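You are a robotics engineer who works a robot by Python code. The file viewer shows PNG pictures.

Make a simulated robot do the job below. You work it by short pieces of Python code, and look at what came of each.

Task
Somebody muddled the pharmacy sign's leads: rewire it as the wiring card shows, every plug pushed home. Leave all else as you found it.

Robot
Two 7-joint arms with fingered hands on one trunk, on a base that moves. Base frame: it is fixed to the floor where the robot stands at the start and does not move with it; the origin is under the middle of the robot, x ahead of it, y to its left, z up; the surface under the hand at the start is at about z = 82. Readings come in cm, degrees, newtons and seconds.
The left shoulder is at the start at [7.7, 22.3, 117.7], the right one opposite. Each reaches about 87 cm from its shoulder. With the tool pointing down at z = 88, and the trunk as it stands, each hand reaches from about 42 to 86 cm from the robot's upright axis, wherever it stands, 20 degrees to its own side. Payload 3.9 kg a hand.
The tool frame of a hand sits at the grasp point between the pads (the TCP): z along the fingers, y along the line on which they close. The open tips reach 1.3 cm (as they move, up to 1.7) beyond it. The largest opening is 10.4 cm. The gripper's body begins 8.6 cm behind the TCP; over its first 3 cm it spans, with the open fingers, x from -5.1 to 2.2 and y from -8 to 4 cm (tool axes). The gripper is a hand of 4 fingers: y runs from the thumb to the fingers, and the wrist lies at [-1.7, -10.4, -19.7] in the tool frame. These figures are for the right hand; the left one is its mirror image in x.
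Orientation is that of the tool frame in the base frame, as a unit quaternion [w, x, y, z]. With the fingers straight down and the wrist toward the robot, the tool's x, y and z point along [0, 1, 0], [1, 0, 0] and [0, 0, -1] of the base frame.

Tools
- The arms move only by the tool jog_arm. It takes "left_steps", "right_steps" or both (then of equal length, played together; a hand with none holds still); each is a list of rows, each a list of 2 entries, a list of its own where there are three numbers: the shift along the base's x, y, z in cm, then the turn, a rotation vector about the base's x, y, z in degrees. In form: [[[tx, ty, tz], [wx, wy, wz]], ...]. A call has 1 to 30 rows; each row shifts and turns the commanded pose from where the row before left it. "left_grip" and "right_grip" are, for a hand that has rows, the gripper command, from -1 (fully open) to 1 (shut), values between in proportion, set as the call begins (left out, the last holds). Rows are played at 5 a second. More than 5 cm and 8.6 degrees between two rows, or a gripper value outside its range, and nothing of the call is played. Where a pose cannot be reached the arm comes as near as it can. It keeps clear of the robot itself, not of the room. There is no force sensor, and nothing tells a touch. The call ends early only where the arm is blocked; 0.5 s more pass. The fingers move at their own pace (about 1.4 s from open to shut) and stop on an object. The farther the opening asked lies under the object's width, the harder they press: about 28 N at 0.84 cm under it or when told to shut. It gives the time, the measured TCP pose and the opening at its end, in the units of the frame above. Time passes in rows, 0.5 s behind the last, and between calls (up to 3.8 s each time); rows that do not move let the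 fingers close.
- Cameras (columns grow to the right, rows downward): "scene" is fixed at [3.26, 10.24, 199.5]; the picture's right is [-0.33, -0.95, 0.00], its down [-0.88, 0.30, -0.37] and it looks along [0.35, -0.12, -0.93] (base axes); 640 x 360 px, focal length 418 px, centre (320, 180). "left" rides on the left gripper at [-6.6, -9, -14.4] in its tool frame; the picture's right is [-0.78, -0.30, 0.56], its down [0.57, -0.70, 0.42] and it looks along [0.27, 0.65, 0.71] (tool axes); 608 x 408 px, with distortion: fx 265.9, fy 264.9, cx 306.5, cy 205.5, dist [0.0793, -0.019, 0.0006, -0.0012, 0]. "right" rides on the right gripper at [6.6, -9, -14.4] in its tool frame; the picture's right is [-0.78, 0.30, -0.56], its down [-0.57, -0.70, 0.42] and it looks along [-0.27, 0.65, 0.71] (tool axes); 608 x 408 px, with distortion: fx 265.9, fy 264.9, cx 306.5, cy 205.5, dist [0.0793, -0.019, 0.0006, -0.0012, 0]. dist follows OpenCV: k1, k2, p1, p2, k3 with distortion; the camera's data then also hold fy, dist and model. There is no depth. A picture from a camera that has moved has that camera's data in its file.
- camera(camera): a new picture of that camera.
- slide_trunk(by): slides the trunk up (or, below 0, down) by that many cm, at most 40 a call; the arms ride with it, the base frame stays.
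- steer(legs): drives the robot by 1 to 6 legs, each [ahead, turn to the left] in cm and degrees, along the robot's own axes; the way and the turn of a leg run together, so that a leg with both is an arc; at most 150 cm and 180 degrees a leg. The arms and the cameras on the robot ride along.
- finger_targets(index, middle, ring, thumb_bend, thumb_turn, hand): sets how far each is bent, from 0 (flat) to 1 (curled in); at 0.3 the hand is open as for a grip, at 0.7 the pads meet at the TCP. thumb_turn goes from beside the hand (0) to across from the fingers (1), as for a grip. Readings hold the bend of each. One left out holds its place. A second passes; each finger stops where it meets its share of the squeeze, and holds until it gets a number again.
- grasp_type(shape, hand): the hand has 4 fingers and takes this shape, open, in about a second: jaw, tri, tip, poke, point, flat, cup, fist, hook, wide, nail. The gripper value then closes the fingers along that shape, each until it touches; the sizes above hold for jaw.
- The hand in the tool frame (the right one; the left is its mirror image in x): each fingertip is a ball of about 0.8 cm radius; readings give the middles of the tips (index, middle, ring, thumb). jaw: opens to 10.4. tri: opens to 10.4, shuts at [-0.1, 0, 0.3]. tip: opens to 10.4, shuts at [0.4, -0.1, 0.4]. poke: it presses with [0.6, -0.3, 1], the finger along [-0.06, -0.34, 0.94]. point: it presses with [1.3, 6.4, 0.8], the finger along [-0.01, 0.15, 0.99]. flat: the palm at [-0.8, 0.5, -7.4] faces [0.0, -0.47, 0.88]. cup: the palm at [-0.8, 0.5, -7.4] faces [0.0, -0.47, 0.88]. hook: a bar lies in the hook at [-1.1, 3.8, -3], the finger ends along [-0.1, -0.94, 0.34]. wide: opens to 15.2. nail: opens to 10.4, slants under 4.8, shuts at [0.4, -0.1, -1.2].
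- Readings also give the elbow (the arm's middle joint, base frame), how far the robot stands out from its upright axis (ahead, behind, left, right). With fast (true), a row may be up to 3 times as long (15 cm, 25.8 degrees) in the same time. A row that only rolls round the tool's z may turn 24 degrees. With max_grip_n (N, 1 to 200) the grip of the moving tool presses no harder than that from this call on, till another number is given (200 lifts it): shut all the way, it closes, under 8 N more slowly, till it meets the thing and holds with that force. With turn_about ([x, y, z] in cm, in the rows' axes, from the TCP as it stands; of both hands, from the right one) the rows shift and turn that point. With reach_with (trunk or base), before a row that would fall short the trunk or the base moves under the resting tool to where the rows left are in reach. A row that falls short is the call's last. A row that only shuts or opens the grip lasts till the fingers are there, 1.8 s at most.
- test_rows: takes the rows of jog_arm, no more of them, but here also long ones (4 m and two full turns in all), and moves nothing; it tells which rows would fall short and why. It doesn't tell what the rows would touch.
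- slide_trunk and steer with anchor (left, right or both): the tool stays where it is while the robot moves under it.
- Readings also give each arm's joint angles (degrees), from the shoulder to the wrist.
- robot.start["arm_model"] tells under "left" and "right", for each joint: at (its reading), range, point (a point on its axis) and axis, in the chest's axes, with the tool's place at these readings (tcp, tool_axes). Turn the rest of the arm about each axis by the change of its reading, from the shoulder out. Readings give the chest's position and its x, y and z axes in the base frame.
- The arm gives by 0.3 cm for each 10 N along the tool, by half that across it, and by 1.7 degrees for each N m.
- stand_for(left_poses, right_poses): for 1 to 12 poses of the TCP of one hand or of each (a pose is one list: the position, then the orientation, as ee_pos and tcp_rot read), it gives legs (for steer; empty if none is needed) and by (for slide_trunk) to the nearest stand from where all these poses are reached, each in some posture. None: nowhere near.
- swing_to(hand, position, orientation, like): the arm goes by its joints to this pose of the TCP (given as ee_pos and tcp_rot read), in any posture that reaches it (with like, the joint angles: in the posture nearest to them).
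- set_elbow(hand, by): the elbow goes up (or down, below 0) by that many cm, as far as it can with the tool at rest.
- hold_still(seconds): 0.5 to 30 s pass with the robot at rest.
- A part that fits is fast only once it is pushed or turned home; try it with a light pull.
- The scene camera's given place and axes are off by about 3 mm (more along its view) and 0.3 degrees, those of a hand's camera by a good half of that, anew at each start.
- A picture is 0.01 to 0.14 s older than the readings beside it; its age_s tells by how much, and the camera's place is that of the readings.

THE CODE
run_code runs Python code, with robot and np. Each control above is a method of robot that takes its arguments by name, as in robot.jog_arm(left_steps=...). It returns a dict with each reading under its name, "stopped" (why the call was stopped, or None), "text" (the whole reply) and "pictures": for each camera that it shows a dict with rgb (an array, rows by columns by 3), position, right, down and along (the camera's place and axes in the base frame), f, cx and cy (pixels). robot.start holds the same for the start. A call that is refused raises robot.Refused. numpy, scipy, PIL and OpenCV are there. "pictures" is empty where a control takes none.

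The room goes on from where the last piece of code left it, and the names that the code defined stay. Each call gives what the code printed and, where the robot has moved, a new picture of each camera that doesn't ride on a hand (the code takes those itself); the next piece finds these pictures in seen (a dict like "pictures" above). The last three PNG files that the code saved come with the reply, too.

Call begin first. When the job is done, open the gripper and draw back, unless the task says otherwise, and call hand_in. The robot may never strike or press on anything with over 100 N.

Request:
begin()

```text
The code runs in /workdir/runs/start0.
clock: 0.0
left_ee_pos: [46.87, 18.89, 102.18]
left_tcp_rot: [0.0, 0.707, 0.707, 0.0]
left_width: 10.37
left_shape: jaw
left_bend: [0.3, 0.3, 0.3, 0.3, 0.98]
left_fingertips: [[-1.21, 5.91, 0.28], [1.13, 5.97, 0.4], [3.48, 5.94, 0.09], [-0.03, -5.99, 0.04]]
left_joint angles: [19.5, 31.0, -14.8, 142.4, 22.9, -114.1, 40.1]
left_elbow: [19.89, 35.97, 94.9]
right_ee_pos: [41.24, -14.9, 98.12]
right_tcp_rot: [-0.001, 0.707, 0.708, 0.0]
right_width: 10.34
right_shape: jaw
right_bend: [0.3, 0.3, 0.3, 0.3, 0.98]
right_fingertips: [[1.33, 5.87, 0.23], [-1.06, 5.96, 0.38], [-3.56, 5.85, 0.0], [0.08, -6.06, 0.08]]
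right_joint angles: [3.3, -8.3, -25.8, 143.7, -23.1, -113.5, 9.2]
right_elbow: [11.26, -17.04, 89.68]
trunk travel left (down, up): [-62.9, 31.1]
robot x, y, heading: [-0.11, -0.29, 0.1]
stands out: [54.6, 23.5, 43.1, 28.6]
chest position: [0.02, -0.06, 117.64]
chest axes: [[1.0, 0.0, -0.0001], [0.0, 1.0, -0.0001], [0.0001, 0.0001, 1.0]]
at 0 s; pictures: scene
```

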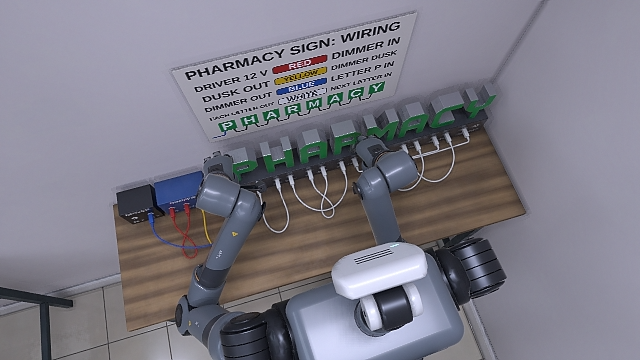

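```python
from PIL import Image
import cv2, json
print(robot.start.keys())
print(robot.start['arm_model'])
def save(p,name,scale=1,crop=None):
    im=Image.fromarray(p['rgb'] if isinstance(p,dict) else p)
    if crop: im=im.crop(crop)
    if scale!=1: im=im.resize((int(im.width*scale),int(im.height*scale)),Image.LANCZOS)
    im.save(name)
r=robot.camera(camera='scene'); print(r.keys()); s=r['pictures']['scene']; print({k:v for k,v in s.items() if k!='rgb'})
save(s,'s.png',3.5,(100,0,540,290))
l=robot.camera(camera='left')['pictures']['left']; save(l,'l.png',2)
rr=robot.camera(camera='right')['pictures']['right']; save(rr,'r.png',2)
print({k:v for k,v in l.items() if k!='rgb'})
print({k:v for k,v in rr.items() if k!='rgb'})
```

```text
dict_keys(['stopped', 'text', 'clock', 'left_ee_pos', 'left_tcp_rot', 'left_width', 'left_shape', 'left_bend', 'left_fingertips', 'left_joint angles', 'left_elbow', 'right_ee_pos', 'right_tcp_rot', 'right_width', 'right_shape', 'right_bend', 'right_fingertips', 'right_joint angles', 'right_elbow', 'trunk travel left (down, up)', 'robot x, y, heading', 'stands out', 'chest position', 'chest axes', 'pictures', 'arm_model'])
{'left': {'at': [19.51, 31.05, -14.8, 142.43, 22.88, -114.15, 40.12], 'range': [[-66.0, 170.0], [-23.0, 147.0], [-147.0, 147.0], [2.0, 144.0], [-164.0, 164.0], [-115.0, 115.0], [-172.0, 172.0]], 'point': [[6.99, 15.35, 0.01], [7.67, 22.26, 0.12], [10.48, 26.59, -6.85], [19.83, 35.76, -22.57], [26.01, 29.51, -15.46], [36.38, 20.59, 4.23], [39.69, 20.59, -0.16]], 'axis': [[0.0, -0.9553, -0.2956], [0.9425, -0.0987, 0.3192], [-0.3243, -0.4993, 0.8034], [-0.1634, -0.807, -0.5675], [-0.3111, 0.5881, -0.7466], [-0.5145, -0.7647, -0.388], [-0.6019, -0.0002, 0.7986]], 'slides': [False, False, False, False, False, False, False], 'tcp':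 [46.83, 18.91, -15.43], 'tool_axes': [[-0.0001, 1.0, 0.0001], [1.0, 0.0001, 0.0001], [0.0001, 0.0001, -1.0]]}, 'right': {'at': [3.27, -8.33, -25.85, 143.72, -23.1, -113.45, 9.23], 'range': [[-66.0, 170.0], [-23.0, 147.0], [-147.0, 147.0], [2.0, 144.0], [-164.0, 164.0], [-115.0, 115.0], [-172.0, 172.0]], 'point': [[6.99, -15.36, 0.01], [7.1, -22.31, 0.01], [7.55, -21.05, -8.56], [11.24, -16.78, -28.23], [18.74, -13.85, -20.29], [30.74, -16.52, 0.3], [34.05, -16.52, -4.09]], 'axis': [[0.0, -0.9554, 0.2955], [-0.9984, -0.0169, -0.0547], [0.0516, 0.1453, -0.988], [0.4574, -0.8829, -0.106], [0.4837, 0.147, 0.8628], [0.1279, -0.9871, 0.0965], [0.6018, -0.0001, -0.7986]], 'slides': [False, False, False, False, False, False, False], 'tcp': [41.18, -14.84, -19.35], 'tool_axes': [[0.0001, 1.0, 0.0], [1.0, -0.0001, 0.0], [0.0, 0.0, -1.0]]}}
dict_keys(['stopped', 'text', 'taken', 'pictures'])
{'position': array([  3.26,  10.24, 199.5 ]), 'right': array([-0.3267, -0.9451,  0.    ]), 'down': array([-0.8795,  0.3041, -0.366 ]), 'along': array([ 0.3459, -0.1196, -0.9306]), 'f': 417.7, 'cx': 320.0, 'cy': 180.0, 'age_s': 0.126}
{'position': array([ 37.84,  12.39, 116.46]), 'right': array([-0.2973, -0.7754, -0.5571]), 'down': array([-0.701 ,  0.5734, -0.4239]), 'along': array([ 0.6482,  0.2646, -0.7141]), 'f': 265.9, 'cx': 306.5, 'cy': 205.5, 'fy': 264.9, 'dist': array([ 0.0793, -0.019 ,  0.0006, -0.0012,  0.    ]), 'model': 'radial', 'age_s': 0.13}
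{'position': array([ 32.2 ,  -8.16, 112.63]), 'right': array([ 0.2962, -0.776 ,  0.5568]), 'down': array([-0.7007, -0.5728, -0.4254]), 'along': array([ 0.6491, -0.264 , -0.7134]), 'f': 265.9, 'cx': 306.5, 'cy': 205.5, 'fy': 264.9, 'dist': array([ 0.0793, -0.019 ,  0.0006, -0.0012,  0.    ]), 'model': 'radial', 'age_s': 0.117}
at 0 s; pictures: s.png, l.png, r.png
```

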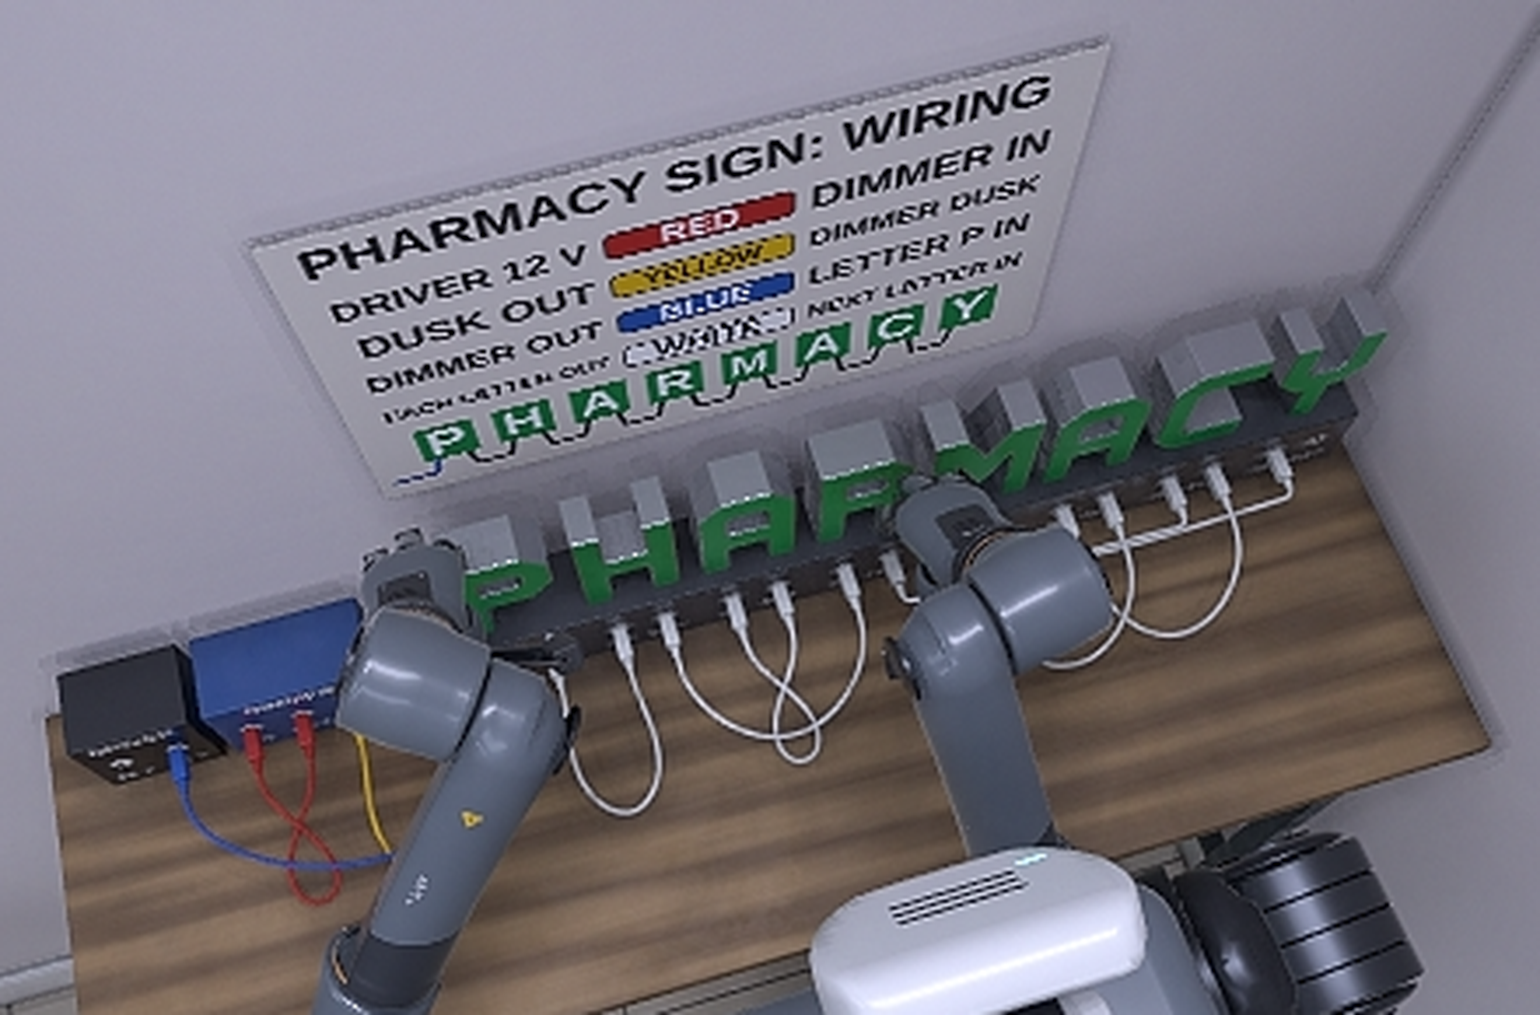

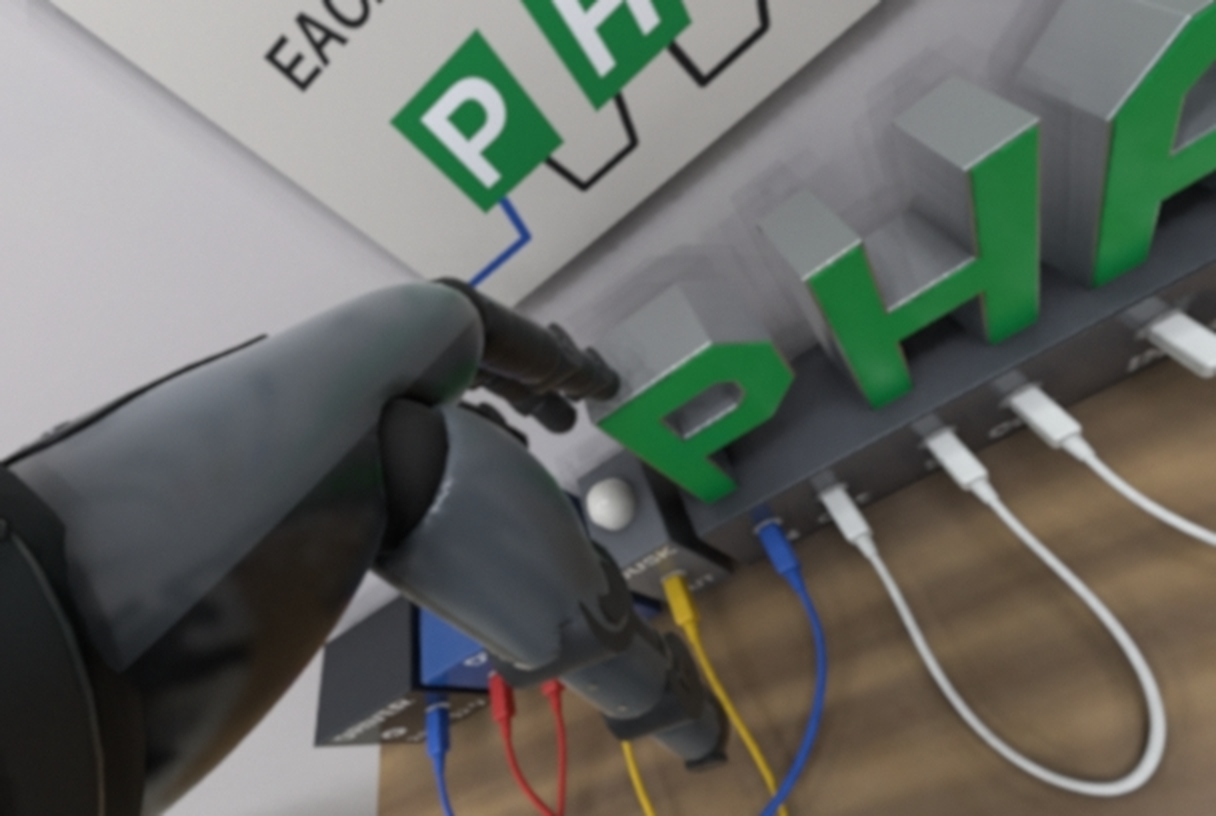

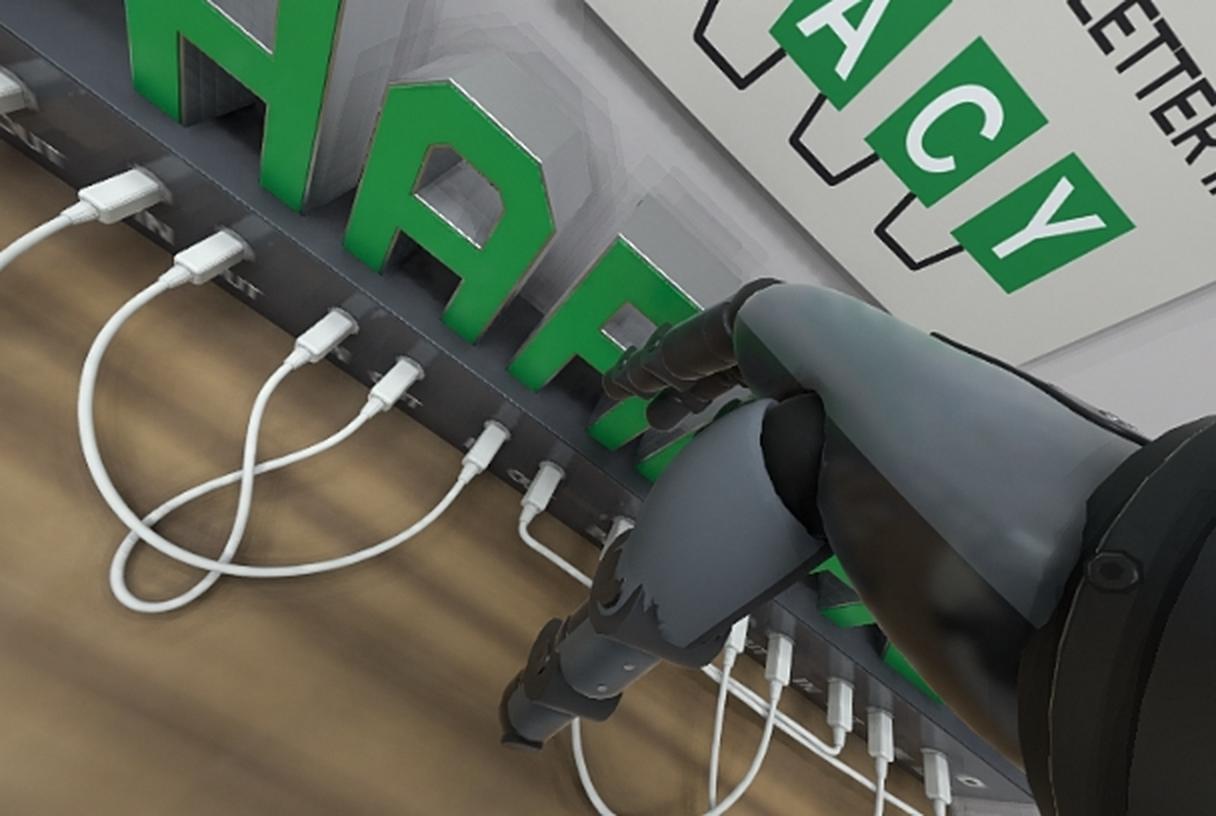

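```python
from scipy.spatial.transform import Rotation as Rot
def ray(p,u,v):
    if 'dist' in p and p['dist'] is not None:
        K=np.array([[p['f'],0,p['cx']],[0,p.get('fy',p['f']),p['cy']],[0,0,1]])
        x,y=cv2.undistortPointsIter(np.array([[[u,v]]],float),K,np.array(p['dist'],float),None,None,(3,50,1e-9))[0,0]
    else:
        x=(u-p['cx'])/p['f']; y=(v-p['cy'])/p['f']
    d=x*np.array(p['right'])+y*np.array(p['down'])+np.array(p['along'])
    return np.array(p['position'],float),d/np.linalg.norm(d)
def hit(p,u,v,ax,val):
    o,d=ray(p,u,v); return o+d*(val-o[ax])/d[ax]
def proj(p,P):
    P=np.atleast_2d(np.array(P,float))-np.array(p['position'])
    c=np.stack([P@p['right'],P@p['down'],P@p['along']],1)
    if 'dist' in p and p['dist'] is not None:
        K=np.array([[p['f'],0,p['cx']],[0,p.get('fy',p['f']),p['cy']],[0,0,1]])
        return cv2.projectPoints(c,np.zeros(3),np.zeros(3),K,np.array(p['dist'],float))[0][:,0]
    return np.stack([p['cx']+p['f']*c[:,0]/c[:,2],p['cy']+p['f']*c[:,1]/c[:,2]],1)
def tri(obs):
    A=np.zeros((3,3));b=np.zeros(3);rs=[]
    for p,u,v in obs:
        o,d=ray(p,u,v);M=np.eye(3)-np.outer(d,d);A+=M;b+=M@o;rs.append((o,M))
    X=np.linalg.solve(A,b)
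    return X,[round(float(np.linalg.norm(M@(X-o))),2) for o,M in rs]
def sc(u,v): return (100+u/3.5,v/3.5)
np.set_printoptions(precision=2,suppress=True,linewidth=160)
for n,(u,v) in dict(tabFL=(130,332),tabFR=(526,213),tabBL=(114,205),tabBR=(483,128)).items(): print(n,hit(s,u,v,2,82))
# H out plug, socket entry
print(tri([(s,*sc(665,618)),(l,1022/2,392/2),(rr,20/2,90/2)]))
print('A in',tri([(s,*sc(733,596)),(l,1160/2,325/2),(rr,158/2,185/2)]))
print('A out',tri([(s,*sc(781,585)),(rr,240/2,243/2)]))
print('H in',tri([(s,*sc(620,628)),(l,935/2,435/2)]))
print('blue drv',tri([(s,*sc(176,750)),(l,437/2,708/2)]))
```

```text
tabFL [22.53 56.74 82.  ]
tabFR [ 17.38 -58.54  82.  ]
tabBL [59.31 55.23 82.  ]
tabBR [ 46.79 -59.63  82.  ]
(array([45.31,  5.47, 95.63]), [1.31, 1.2, 1.16])
A in (array([45.14,  0.99, 95.71]), [2.31, 1.52, 1.52])
A out (array([ 41.23,  -3.57, 101.82]), [1.41, 1.41])
H in (array([50.45,  7.42, 85.15]), [0.37, 0.37])
blue drv (array([51.4 , 44.21, 86.79]), [0.42, 0.42])
at 0 s; pictures: none, as the robot has not moved
```

```python
print('H in',tri([(s,*sc(620,628)),(l,935/2,435/2),(rr,155/2,185/2)]))
print('H out',tri([(s,*sc(665,618)),(l,1022/2,392/2),(rr,240/2,243/2)]))
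print('A in',tri([(s,*sc(733,596)),(l,1160/2,322/2),(rr,343/2,322/2)]))
print('A out',tri([(s,*sc(781,585)),(rr,410/2,368/2)]))
print('R in',tri([(s,*sc(846,568)),(rr,495/2,430/2)]))
print('R out',tri([(s,*sc(889,556)),(rr,551/2,470/2)]))
print('Y in',tri([(s,*sc(1275,452)),(rr,935/2,755/2)]))
print('H top front right',tri([(s,*sc(668,524)),(l,1038/2,122/2)]))
print('A top front left', tri([(s,*sc(722,499)),(rr,387/2,86/2)]))
print('card lower left', tri([(s,*sc(389,498)),(l,480/2,335/2)]))
```

```text
H in (array([49.95,  7.52, 86.67]), [0.48, 0.29, 0.24])
H out (array([49.58,  3.56, 86.92]), [0.58, 0.24, 0.37])
A in (array([49.34, -2.18, 86.88]), [0.33, 0.22, 0.12])
A out (array([47.77, -6.14, 89.21]), [0.08, 0.08])
R in (array([ 46.89, -11.27,  90.34]), [0.16, 0.16])
R out (array([ 47.13, -15.03,  89.63]), [0.26, 0.26])
Y in (array([ 47.41, -51.68,  85.89]), [0.51, 0.51])
H top front right (array([ 50.39,   2.15, 101.49]), [0.25, 0.25])
A top front left (array([ 50.55,  -1.66, 100.15]), [1.18, 1.18])
card lower left (array([ 57.15,  20.95, 104.48]), [0.24, 0.24])
at 0 s; pictures: none, as the robot has not moved
```

```python
r=robot.steer(legs=[[-22,0]]); print(r['text'])
s=robot.camera(camera='scene')['pictures']['scene']
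save(s,'s.png',3.5,(100,0,540,290))
l=robot.camera(camera='left')['pictures']['left']; save(l,'l.png',2)
rr=robot.camera(camera='right')['pictures']['right']; save(rr,'r.png',2)
```

```text
clock: 2.3
left_ee_pos: [24.89, 18.95, 102.25]
left_tcp_rot: [0.0, 0.707, 0.707, 0.0]
left_width: 10.37
left_shape: jaw
left_bend: [0.3, 0.3, 0.3, 0.3, 0.98]
left_fingertips: [[-1.21, 5.91, 0.28], [1.13, 5.97, 0.4], [3.48, 5.94, 0.09], [-0.03, -5.99, 0.04]]
left_joint angles: [19.5, 31.1, -14.8, 142.4, 22.9, -114.1, 40.1]
left_elbow: [-2.25, 35.72, 94.98]
right_ee_pos: [19.2, -14.82, 98.18]
right_tcp_rot: [-0.001, 0.707, 0.708, 0.0]
right_width: 10.34
right_shape: jaw
right_bend: [0.3, 0.3, 0.3, 0.3, 0.98]
right_fingertips: [[1.33, 5.87, 0.23], [-1.06, 5.96, 0.38], [-3.48, 6.04, -0.03], [0.08, -6.06, 0.08]]
right_joint angles: [3.3, -8.3, -25.8, 143.7, -23.1, -113.4, 9.2]
right_elbow: [-10.9, -16.96, 89.36]
trunk travel left (down, up): [-62.9, 31.1]
robot x, y, heading: [-22.31, -0.06, 0.2]
stands out: [54.7, 23.5, 43.1, 28.6]
chest position: [-21.91, -0.02, 117.59]
chest axes: [[1.0, 0.0009, -0.0008], [-0.0009, 1.0, -0.0001], [0.0008, 0.0001, 1.0]]
at 2 s; pictures: scene, s.png, l.png, r.png
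```

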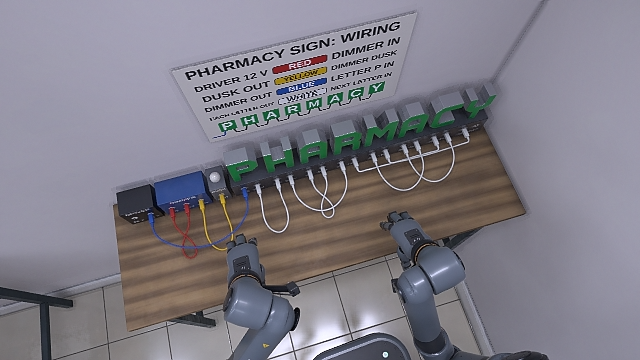

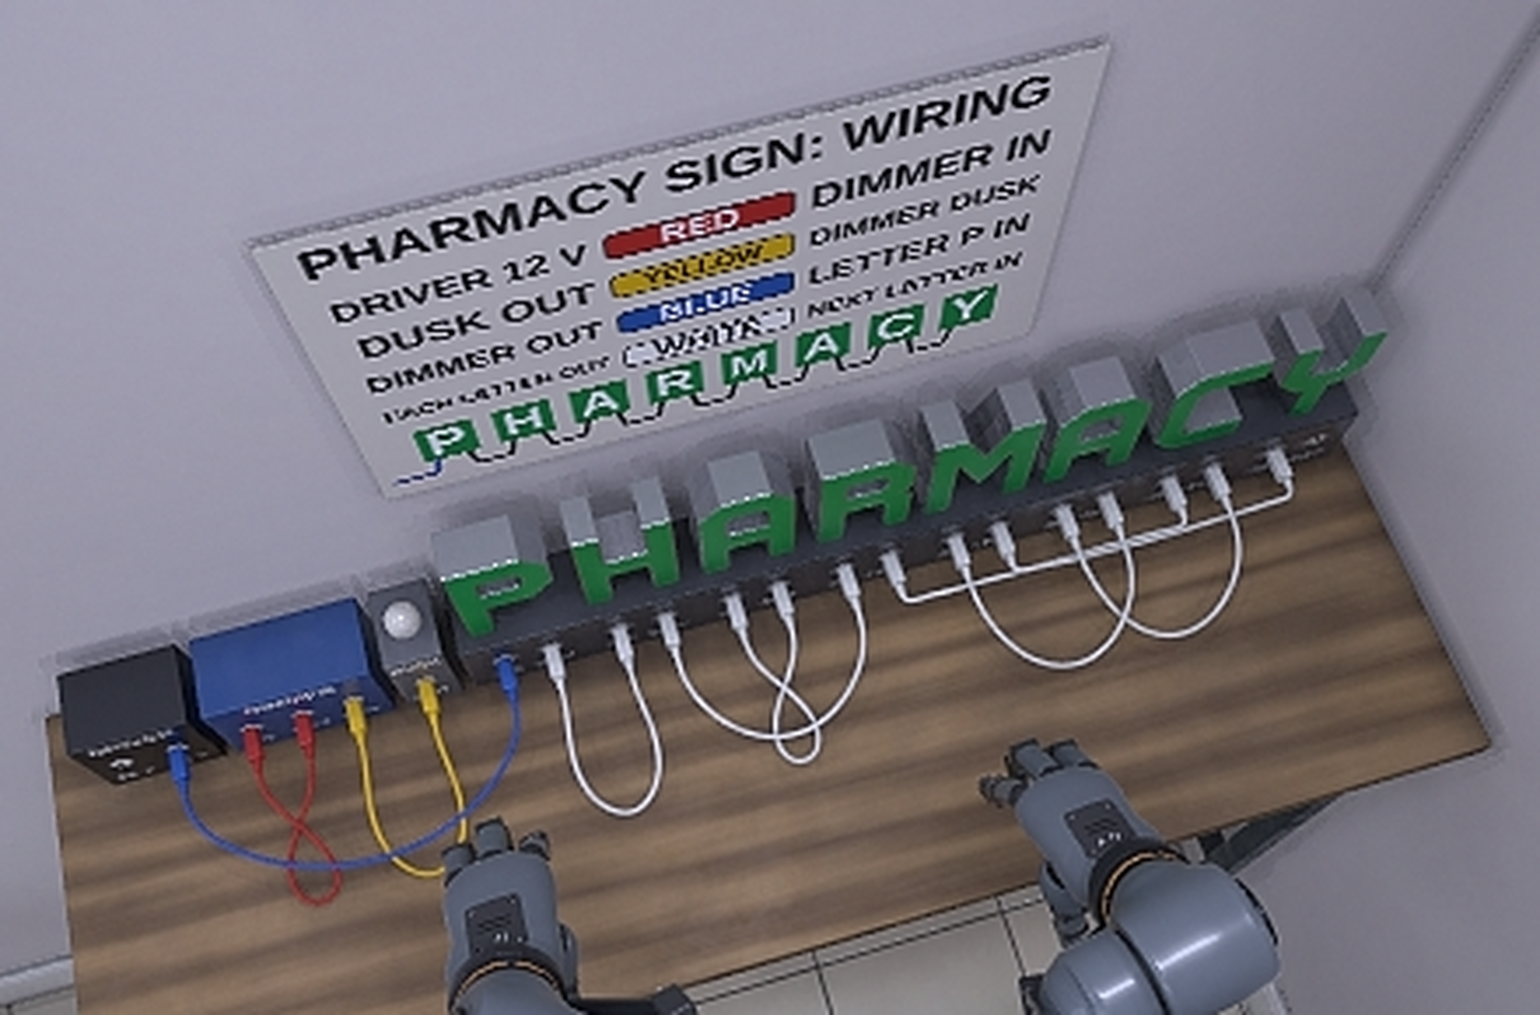

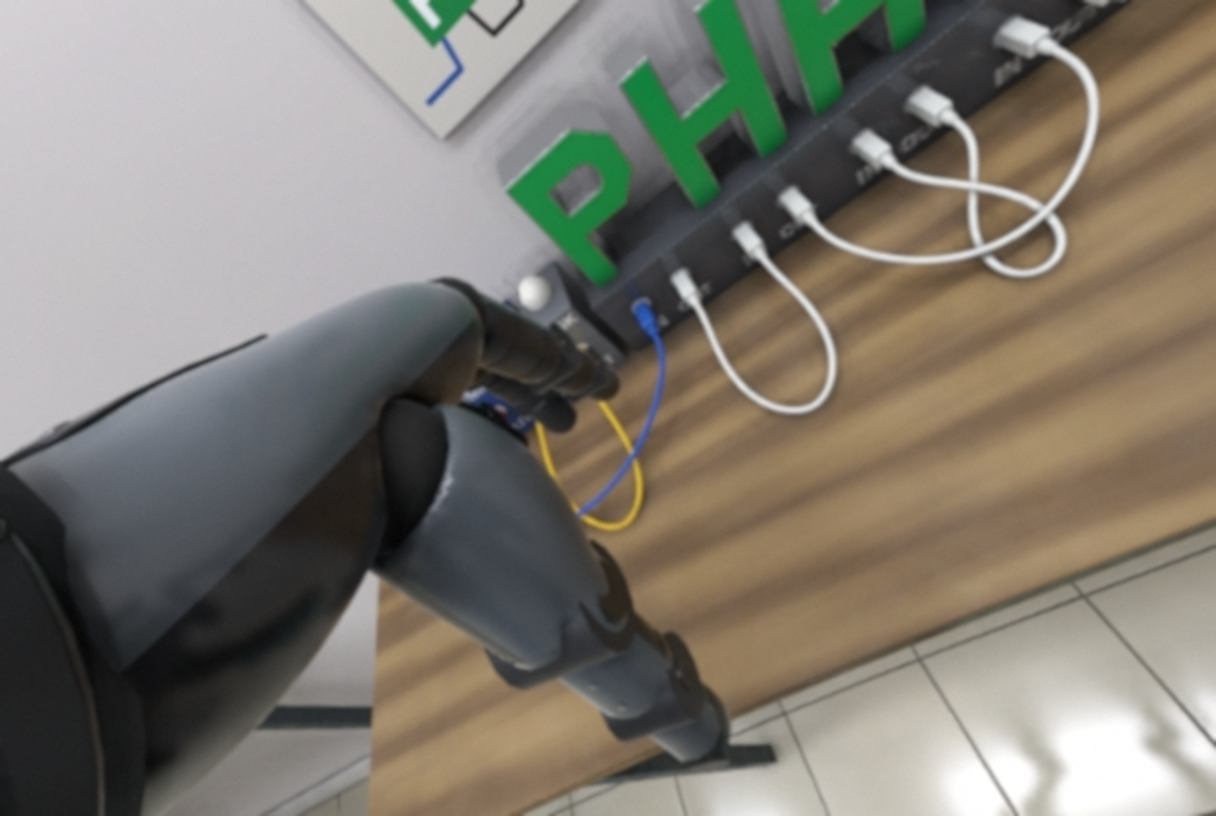

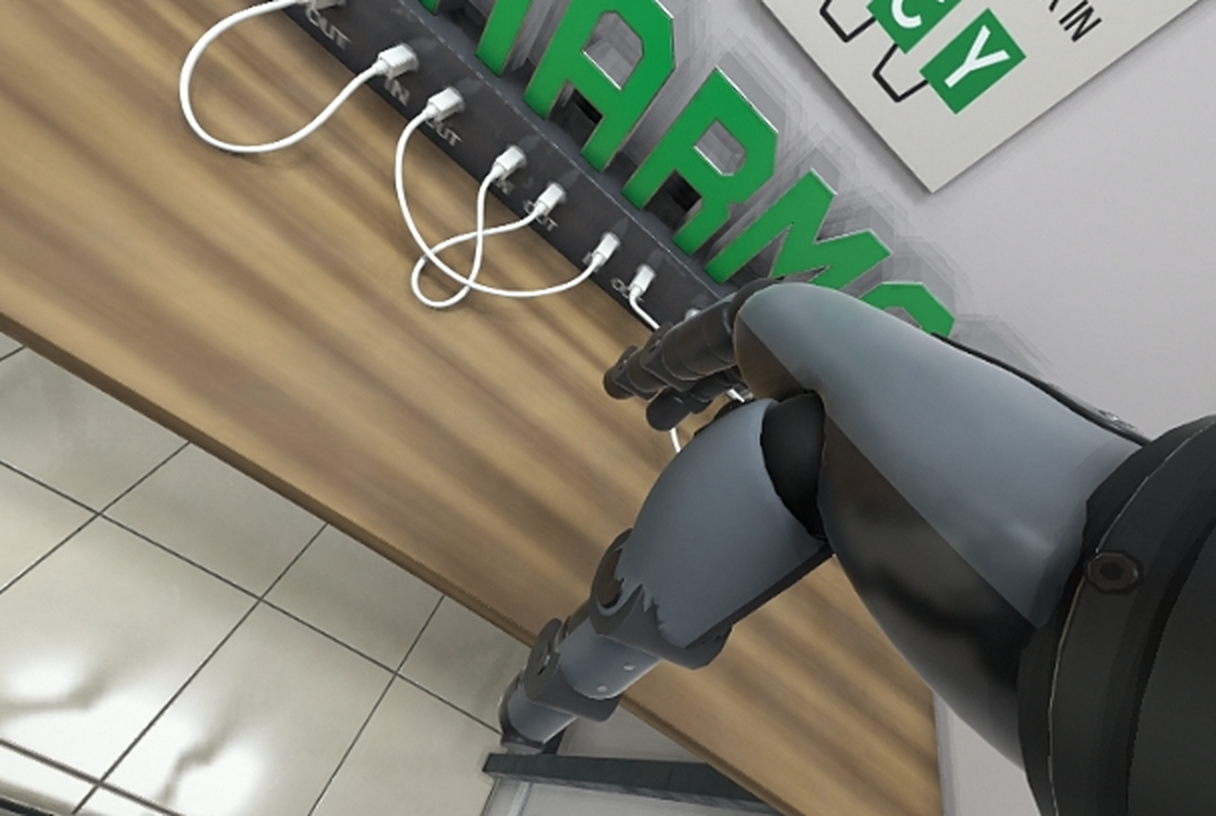

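```python
save(s,'s2.png',7,(340,115,500,200))
ST={'last':r}
def q2R(q): return Rot.from_quat([q[1],q[2],q[3],q[0]]).as_matrix()
def R2q(R):
    x,y,z,w=Rot.from_matrix(R).as_quat(); return [float(w),float(x),float(y),float(z)]
def pose(h,r=None):
    r=r or ST['last']; return np.array(r[h+'_ee_pos'],float),q2R(r[h+'_tcp_rot'])
def Rz(a): return Rot.from_euler('z',a,degrees=True).as_matrix()
def Ry(a): return Rot.from_euler('y',a,degrees=True).as_matrix()
def Rx(a): return Rot.from_euler('x',a,degrees=True).as_matrix()
R0=np.array([[0,1,0],[1,0,0],[0,0,-1.]])
def Rwork(h,tilt=45,yaw=0,flip=False):
    sg=-1 if h=='right' else 1
    if flip: sg=-sg
    return Rz(yaw)@Ry(-tilt)@Rz(90*sg)@R0
def rows_to(p0,Ra,p1,Rb,step=3.0,astep=7.0,n=None):
    dp=np.array(p1)-p0; rv=Rot.from_matrix(Rb@Ra.T).as_rotvec(degrees=True)
    n=n or max(1,int(np.ceil(max(np.linalg.norm(dp)/step,np.linalg.norm(rv)/astep))))
    return [[list(map(float,dp/n)),list(map(float,rv/n))] for _ in range(n)]
def test(h,p1,Rb):
    p0,Ra=pose(h); rows=rows_to(p0,Ra,p1,Rb,5,8.5)[:30]
    return robot.test_rows(**{h+'_steps':rows})
print(Rwork('right'),Rwork('left'))
for h,y,flip in [('right',-50,False),('right',-20,False),('right',-2,False),('right',-20,True),('right',-2,True),('left',44,False),('left',20,False),('left',-2,False),('left',-2,True)]:
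    t=test(h,[47,y,88],Rwork(h,45,0,flip)); print(h,y,flip,t['text'])
```

```text
[[ 0.71  0.    0.71]
 [ 0.   -1.    0.  ]
 [ 0.71  0.   -0.71]] [[-0.71  0.    0.71]
 [ 0.    1.    0.  ]
 [-0.71  0.   -0.71]]
right -50 False every row is in reach
right fingertips at the last pose, as now bent (base frame): [[48.0, -55.9, 88.7], [46.5, -56.0, 87.0], [44.5, -56.0, 85.6], [47.0, -44.0, 88.0]]
right -20 False every row is in reach
right fingertips at the last pose, as now bent (base frame): [[48.0, -25.9, 88.7], [46.5, -26.0, 87.0], [44.5, -26.0, 85.6], [47.0, -14.0, 88.0]]
right -2 False every row is in reach
right fingertips at the last pose, as now bent (base frame): [[48.0, -7.9, 88.7], [46.5, -8.0, 87.0], [44.5, -8.0, 85.6], [47.0, 4.0, 88.0]]
right -20 True every row is in reach
right fingertips at the last pose, as now bent (base frame): [[46.3, -14.1, 87.0], [48.0, -14.0, 88.5], [49.4, -14.0, 90.5], [47.0, -26.0, 88.0]]
right -2 True every row is in reach
right fingertips at the last pose, as now bent (base frame): [[46.3, 3.9, 87.0], [48.0, 4.0, 88.5], [49.4, 4.0, 90.5], [47.0, -8.0, 88.0]]
left 44 False every row is in reach
left fingertips at the last pose, as now bent (base frame): [[47.9, 49.9, 88.5], [46.3, 50.0, 86.8], [44.3, 50.0, 85.4], [46.9, 38.0, 87.8]]
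left 20 False every row is in reach
left fingertips at the last pose, as now bent (base frame): [[47.9, 25.9, 88.5], [46.3, 26.0, 86.8], [44.3, 26.0, 85.4], [46.9, 14.0, 87.8]]
left -2 False left hand would fall short: row 11, 12 (row 11: the arm would meet the other arm; short by 2.7 cm and 8.0 degrees; the last pose is in reach with the trunk moved by -10.0 cm; with reach_with the robot looks for a place from which the rows are in reach)
left fingertips at the last pose, as now bent (base frame): [[47.9, 3.9, 88.5], [46.3, 4.0, 86.8], [44.3, 4.0, 85.4], [46.9, -8.0, 87.8]]
left -2 True every row is in reach
left fingertips at the last pose, as now bent (base frame): [[46.2, -7.9, 86.8], [47.9, -8.0, 88.4], [49.3, -8.0, 90.4], [46.9, 4.0, 87.8]]
at 2 s; pictures: scene, s2.png
```

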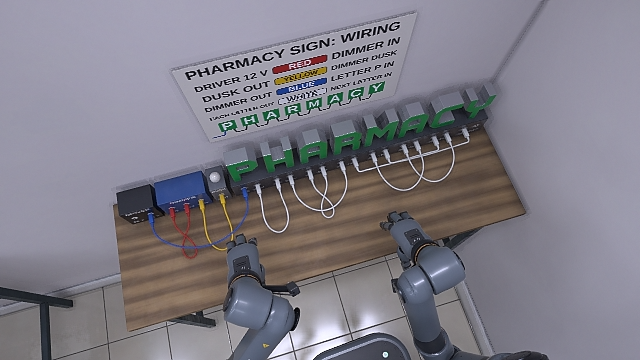

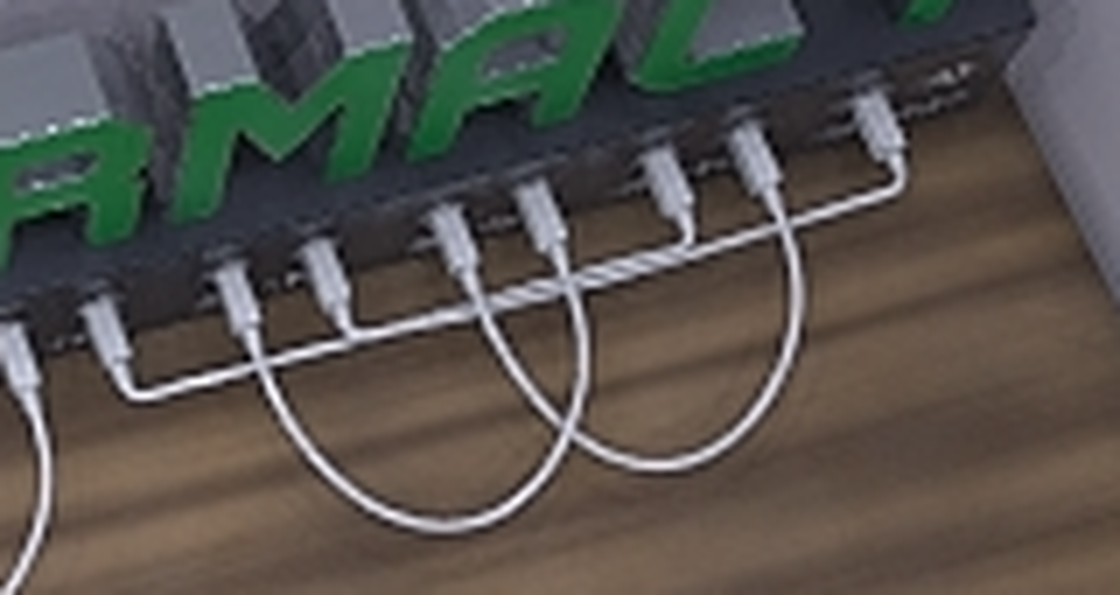

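```python
for uv in [(468,290),(495,358),(0,311),(110,280)]: print('floor',uv,hit(s,*uv,2,0))
print('corner',hit(s,500,88,0,55),hit(s,548,2,0,55))
def do(r):
    ST['last']=r
    if r.get('stopped'): print('STOPPED',r['stopped'])
    return r
def move(h,p1,Rb=None,step=3.0,astep=7.0,grip=None,n=None,**kw):
    p0,Ra=pose(h); Rb=Ra if Rb is None else Rb
    rows=rows_to(p0,Ra,p1,Rb,step,astep,n)
    while rows:
        a={h+'_steps':rows[:30]}; rows=rows[30:]
        if grip is not None: a[h+'_grip']=grip
        r=do(robot.jog_arm(**a,**kw))
        if r.get('stopped'): break
    p,R=pose(h)
    e=np.array(p1)-p; ea=np.linalg.norm(Rot.from_matrix(Rb@R.T).as_rotvec(degrees=True))
    print(h,'at',p,'err',e,'ang %.2f'%ea,'w',r[h+'_width'],'elbow',r[h+'_elbow'])
    return r
def cam(c): return robot.camera(camera=c)['pictures'][c]
r=do(robot.grasp_type(shape='tip',hand='right')); print(r['right_fingertips'],r['right_bend'],r['right_width'])
r=do(robot.grasp_type(shape='tip',hand='left'))
r=move('right',[30,-36,95],Ry(-25)@R0,grip=0.4)
print(r['right_fingertips'],r['right_bend'],r['right_width'],r['right_joint angles'])
v1=cam('right'); save(v1,'r.png',2.5)
```

```text
floor (468, 290) [  2.97 -62.49   0.  ]
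floor (495, 358) [-27.18 -60.63   0.  ]
floor (0, 311) [ 64.4  143.79   0.  ]
floor (110, 280) [61.96 94.17  0.  ]
corner [ 55.   -66.8   89.23] [ 55.   -62.75 125.6 ]
[[1.23, 5.84, 0.31], [-1.08, -0.31, -4.42], [-3.08, -0.72, -5.08], [0.08, -6.06, 0.08]] [0.32, 0.92, 0.93, 0.3, 0.98] 9.81
right at [ 19.44 -15.11  98.21] err [ 10.56 -20.89  -3.21] ang 24.43 w 6.46 elbow [-10.74, -16.86, 89.27]
[[0.97, 3.66, 0.38], [-1.14, -0.38, -4.59], [-3.01, -0.7, -5.38], [-0.02, -4.27, 0.23]] [0.48, 0.93, 0.95, 0.44, 0.99] 6.46 [3.2, -8.1, -25.1, 143.8, -22.7, -112.8, 8.8]
at 5 s; pictures: scene, r.png
```

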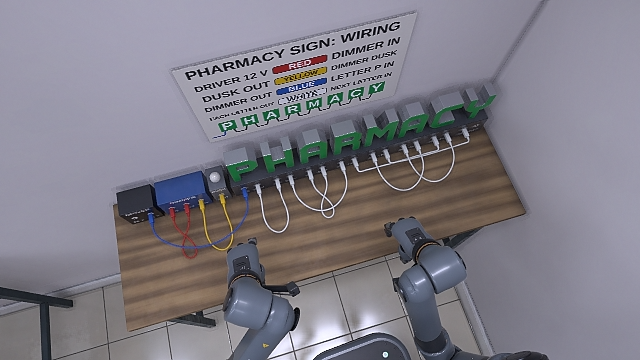

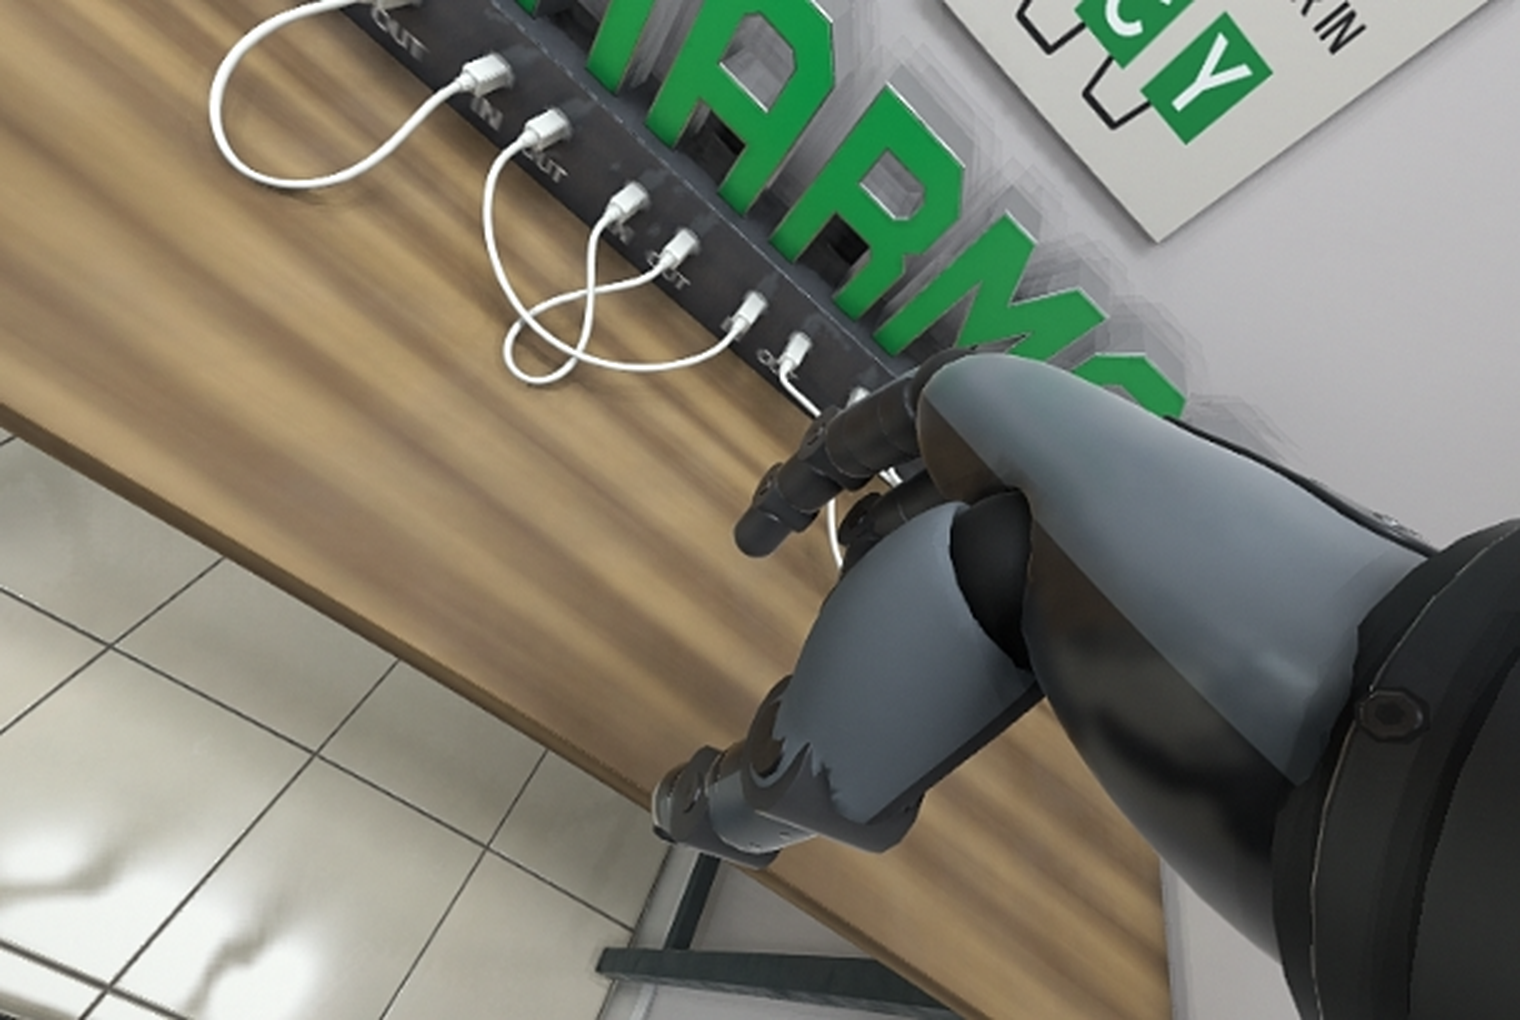

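```python
print(r['text'])
```

```text
clock: 4.8
left_ee_pos: [24.69, 19.03, 102.13]
left_tcp_rot: [0.0, 0.707, 0.707, 0.0]
left_width: 9.81
left_shape: tip
left_bend: [0.32, 0.93, 0.95, 0.3, 0.98]
left_fingertips: [[-1.21, 5.85, 0.31], [1.06, -0.4, -4.57], [2.96, -0.65, -5.38], [-0.03, -5.99, 0.04]]
left_joint angles: [19.5, 31.1, -14.8, 142.4, 22.9, -114.1, 40.1]
left_elbow: [-2.25, 35.72, 94.98]
right_ee_pos: [19.44, -15.11, 98.21]
right_tcp_rot: [0.005, 0.706, 0.708, 0.002]
right_width: 6.46
right_shape: tip
right_bend: [0.48, 0.93, 0.95, 0.44, 0.99]
right_fingertips: [[0.97, 3.66, 0.38], [-1.14, -0.38, -4.59], [-3.01, -0.7, -5.38], [-0.02, -4.27, 0.23]]
right_joint angles: [3.2, -8.1, -25.1, 143.8, -22.7, -112.8, 8.8]
right_elbow: [-10.74, -16.86, 89.27]
right hand out of reach, approached as far as the arm can: row 1 (row 1: the arm would meet the robot's body; short by 2.2 cm and 2.0 degrees)
right joints allow a turn about the tool's z of: [0.0, 0.0]
trunk travel left (down, up): [-62.9, 31.1]
robot x, y, heading: [-22.3, -0.06, 0.2]
stands out: [53.6, 23.5, 43.1, 28.6]
chest position: [-22.13, -0.09, 117.66]
chest axes: [[1.0, 0.001, -0.0001], [-0.001, 1.0, -0.0001], [0.0001, 0.0001, 1.0]]
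at 5 s; pictures: none, as the robot has not moved
```

```python
def move(h,p1,Rb=None,step=3.0,astep=7.0,grip=None,n=None,quiet=False,**kw):
    p0,Ra=pose(h); Rb=Ra if Rb is None else Rb
    rows=rows_to(p0,Ra,p1,Rb,step,astep,n)
    while rows:
        a={h+'_steps':rows[:30]}; rows=rows[30:]
        if grip is not None: a[h+'_grip']=grip
        r=do(robot.jog_arm(**a,**kw))
        bad=[x for x in r['text'].split('\n') if 'reach' in x or 'block' in x or 'short' in x]
        if bad: print('!!',bad)
        if r.get('stopped') or bad: break
    p,R=pose(h)
    e=np.array(p1)-p; ea=np.linalg.norm(Rot.from_matrix(Rb@R.T).as_rotvec(degrees=True))
    if not quiet: print(h,'at',p,'err',e,'ang %.2f'%ea,'w',r[h+'_width'],'elbow',r[h+'_elbow'])
    return r
r=move('right',[29,-15,99],R0)
r=do(robot.set_elbow(hand='right',by=6)); print(r['right_elbow'],r['right_joint angles'])
r=move('right',[32,-36,96],Ry(-25)@R0)
print(r['right_joint angles'])
v1=cam('right'); save(v1,'r.png',2.5)
```

```text
right at [ 28.96 -15.02  98.89] err [0.04 0.02 0.11] ang 0.46 w 2.95 elbow [-2.26, -22.0, 91.36]
[-0.55, -36.52, 96.62] [24.2, 34.6, -24.8, 133.6, 22.3, -105.2, 47.4]
right at [ 31.99 -36.06  96.22] err [ 0.01  0.06 -0.22] ang 0.28 w 2.95 elbow [-17.85, -41.63, 96.09]
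[-11.5, 41.3, 5.8, 131.0, 23.8, -54.9, 23.7]
at 10 s; pictures: scene, r.png
```

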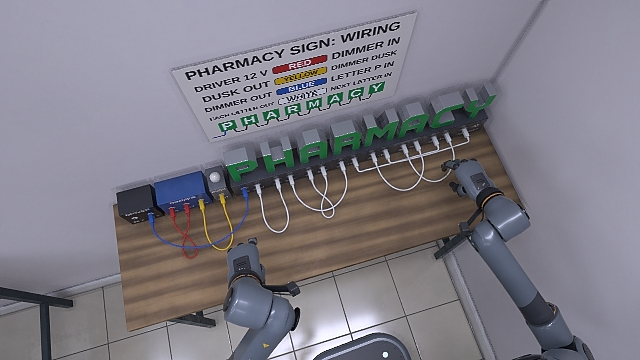

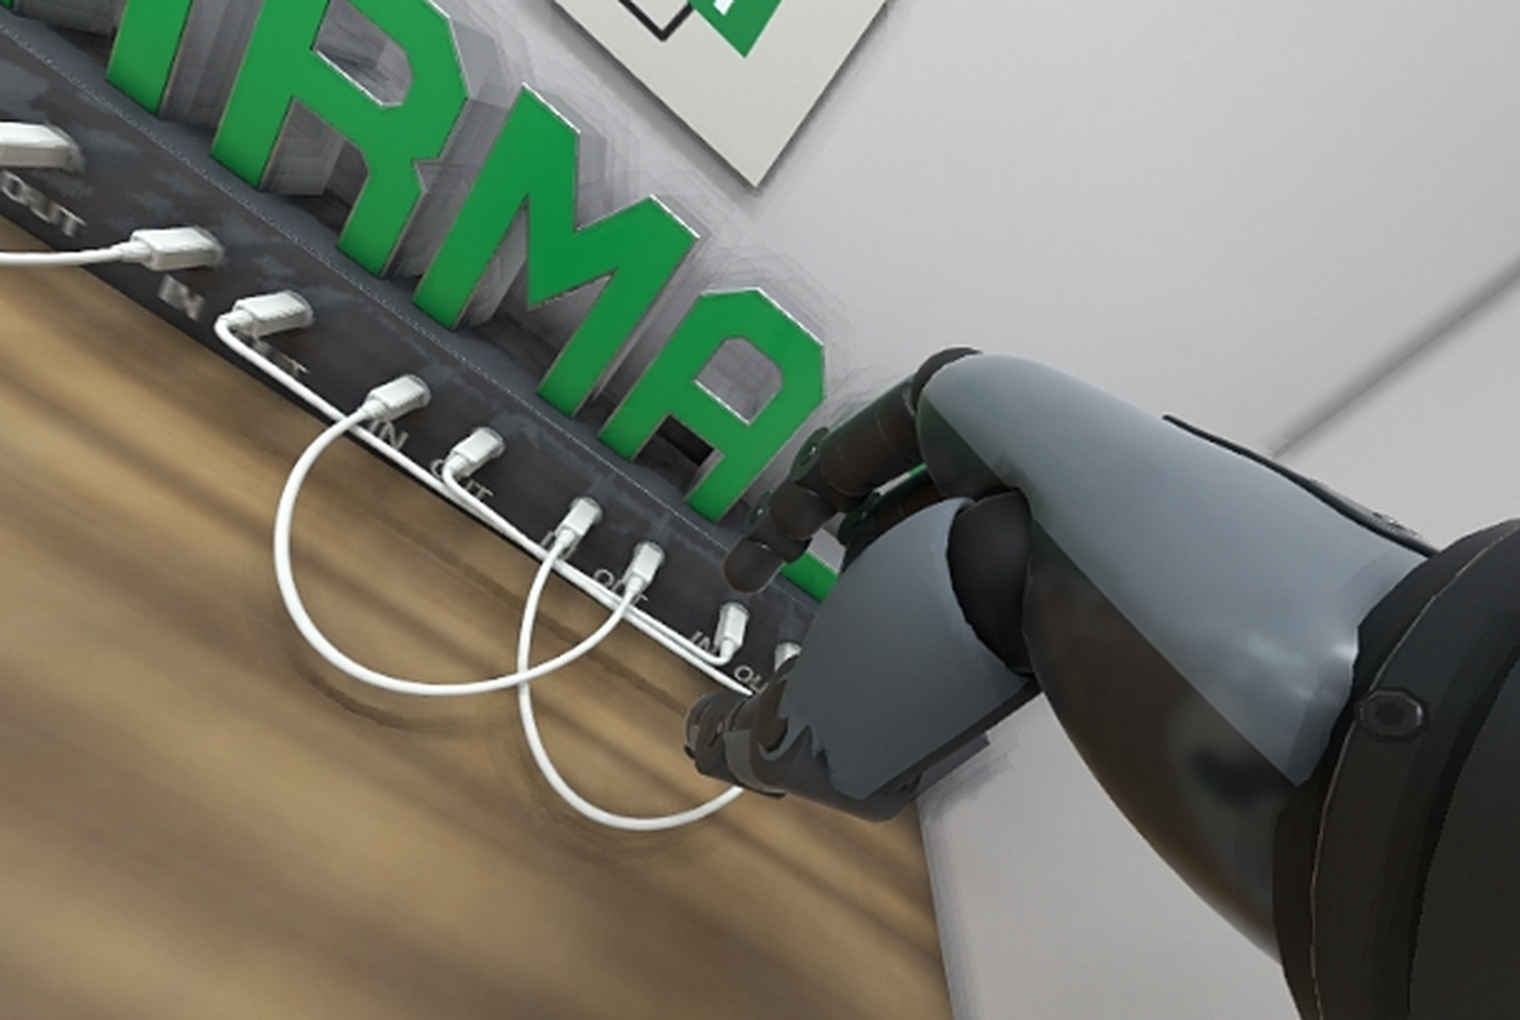

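```python
def upright(p,target,fov=40,W=1400,H=900,up=(0,0,1)):
    o=np.array(p['position']); a=np.array(target,float)-o; a/=np.linalg.norm(a)
    rt=np.cross(a,up); rt/=np.linalg.norm(rt); dn=np.cross(a,rt)
    f=W/2/np.tan(np.radians(fov/2))
    uu,vv=np.meshgrid(np.arange(W)-W/2,np.arange(H)-H/2)
    P=o+ (a+uu[...,None]/f*rt+vv[...,None]/f*dn)*20
    m=projfast(p,P)
    im=cv2.remap(p['rgb'],m[...,0].astype('f4'),m[...,1].astype('f4'),cv2.INTER_CUBIC)
    return dict(rgb=im,position=o,right=rt,down=dn,along=a,f=f,cx=W/2,cy=H/2)
def projfast(p,P):
    P=P-np.array(p['position']); z=P@p['along']; z=np.where(z<1e-3,1e-3,z); x=P@p['right']/z; y=P@p['down']/z
    if p.get('dist') is not None:
        k1,k2,p1,p2,k3=p['dist']; r2=np.minimum(x*x+y*y,3.0); g=1+k1*r2+k2*r2**2
        x,y=x*g+2*p1*x*y+p2*(r2+2*x*x), y*g+p1*(r2+2*y*y)+2*p2*x*y
    return np.stack([p['cx']+p['f']*x,p['cy']+p.get('fy',p['f'])*y],-1)
r=move('right',[38,-44,96],Rwork('right',60,20))
print(r['right_joint angles'])
v2=cam('right'); save(v2,'r.png',2.5)
save(upright(v2,[47,-42,86],70),'u.png')
```

```text
right at [ 38.02 -43.97  95.76] err [-0.02 -0.03  0.24] ang 0.43 w 2.95 elbow [-11.94, -28.96, 89.42]
[0.5, 12.3, 14.2, 114.6, -2.2, -52.5, 85.6]
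at 13 s; pictures: scene, r.png, u.png
```

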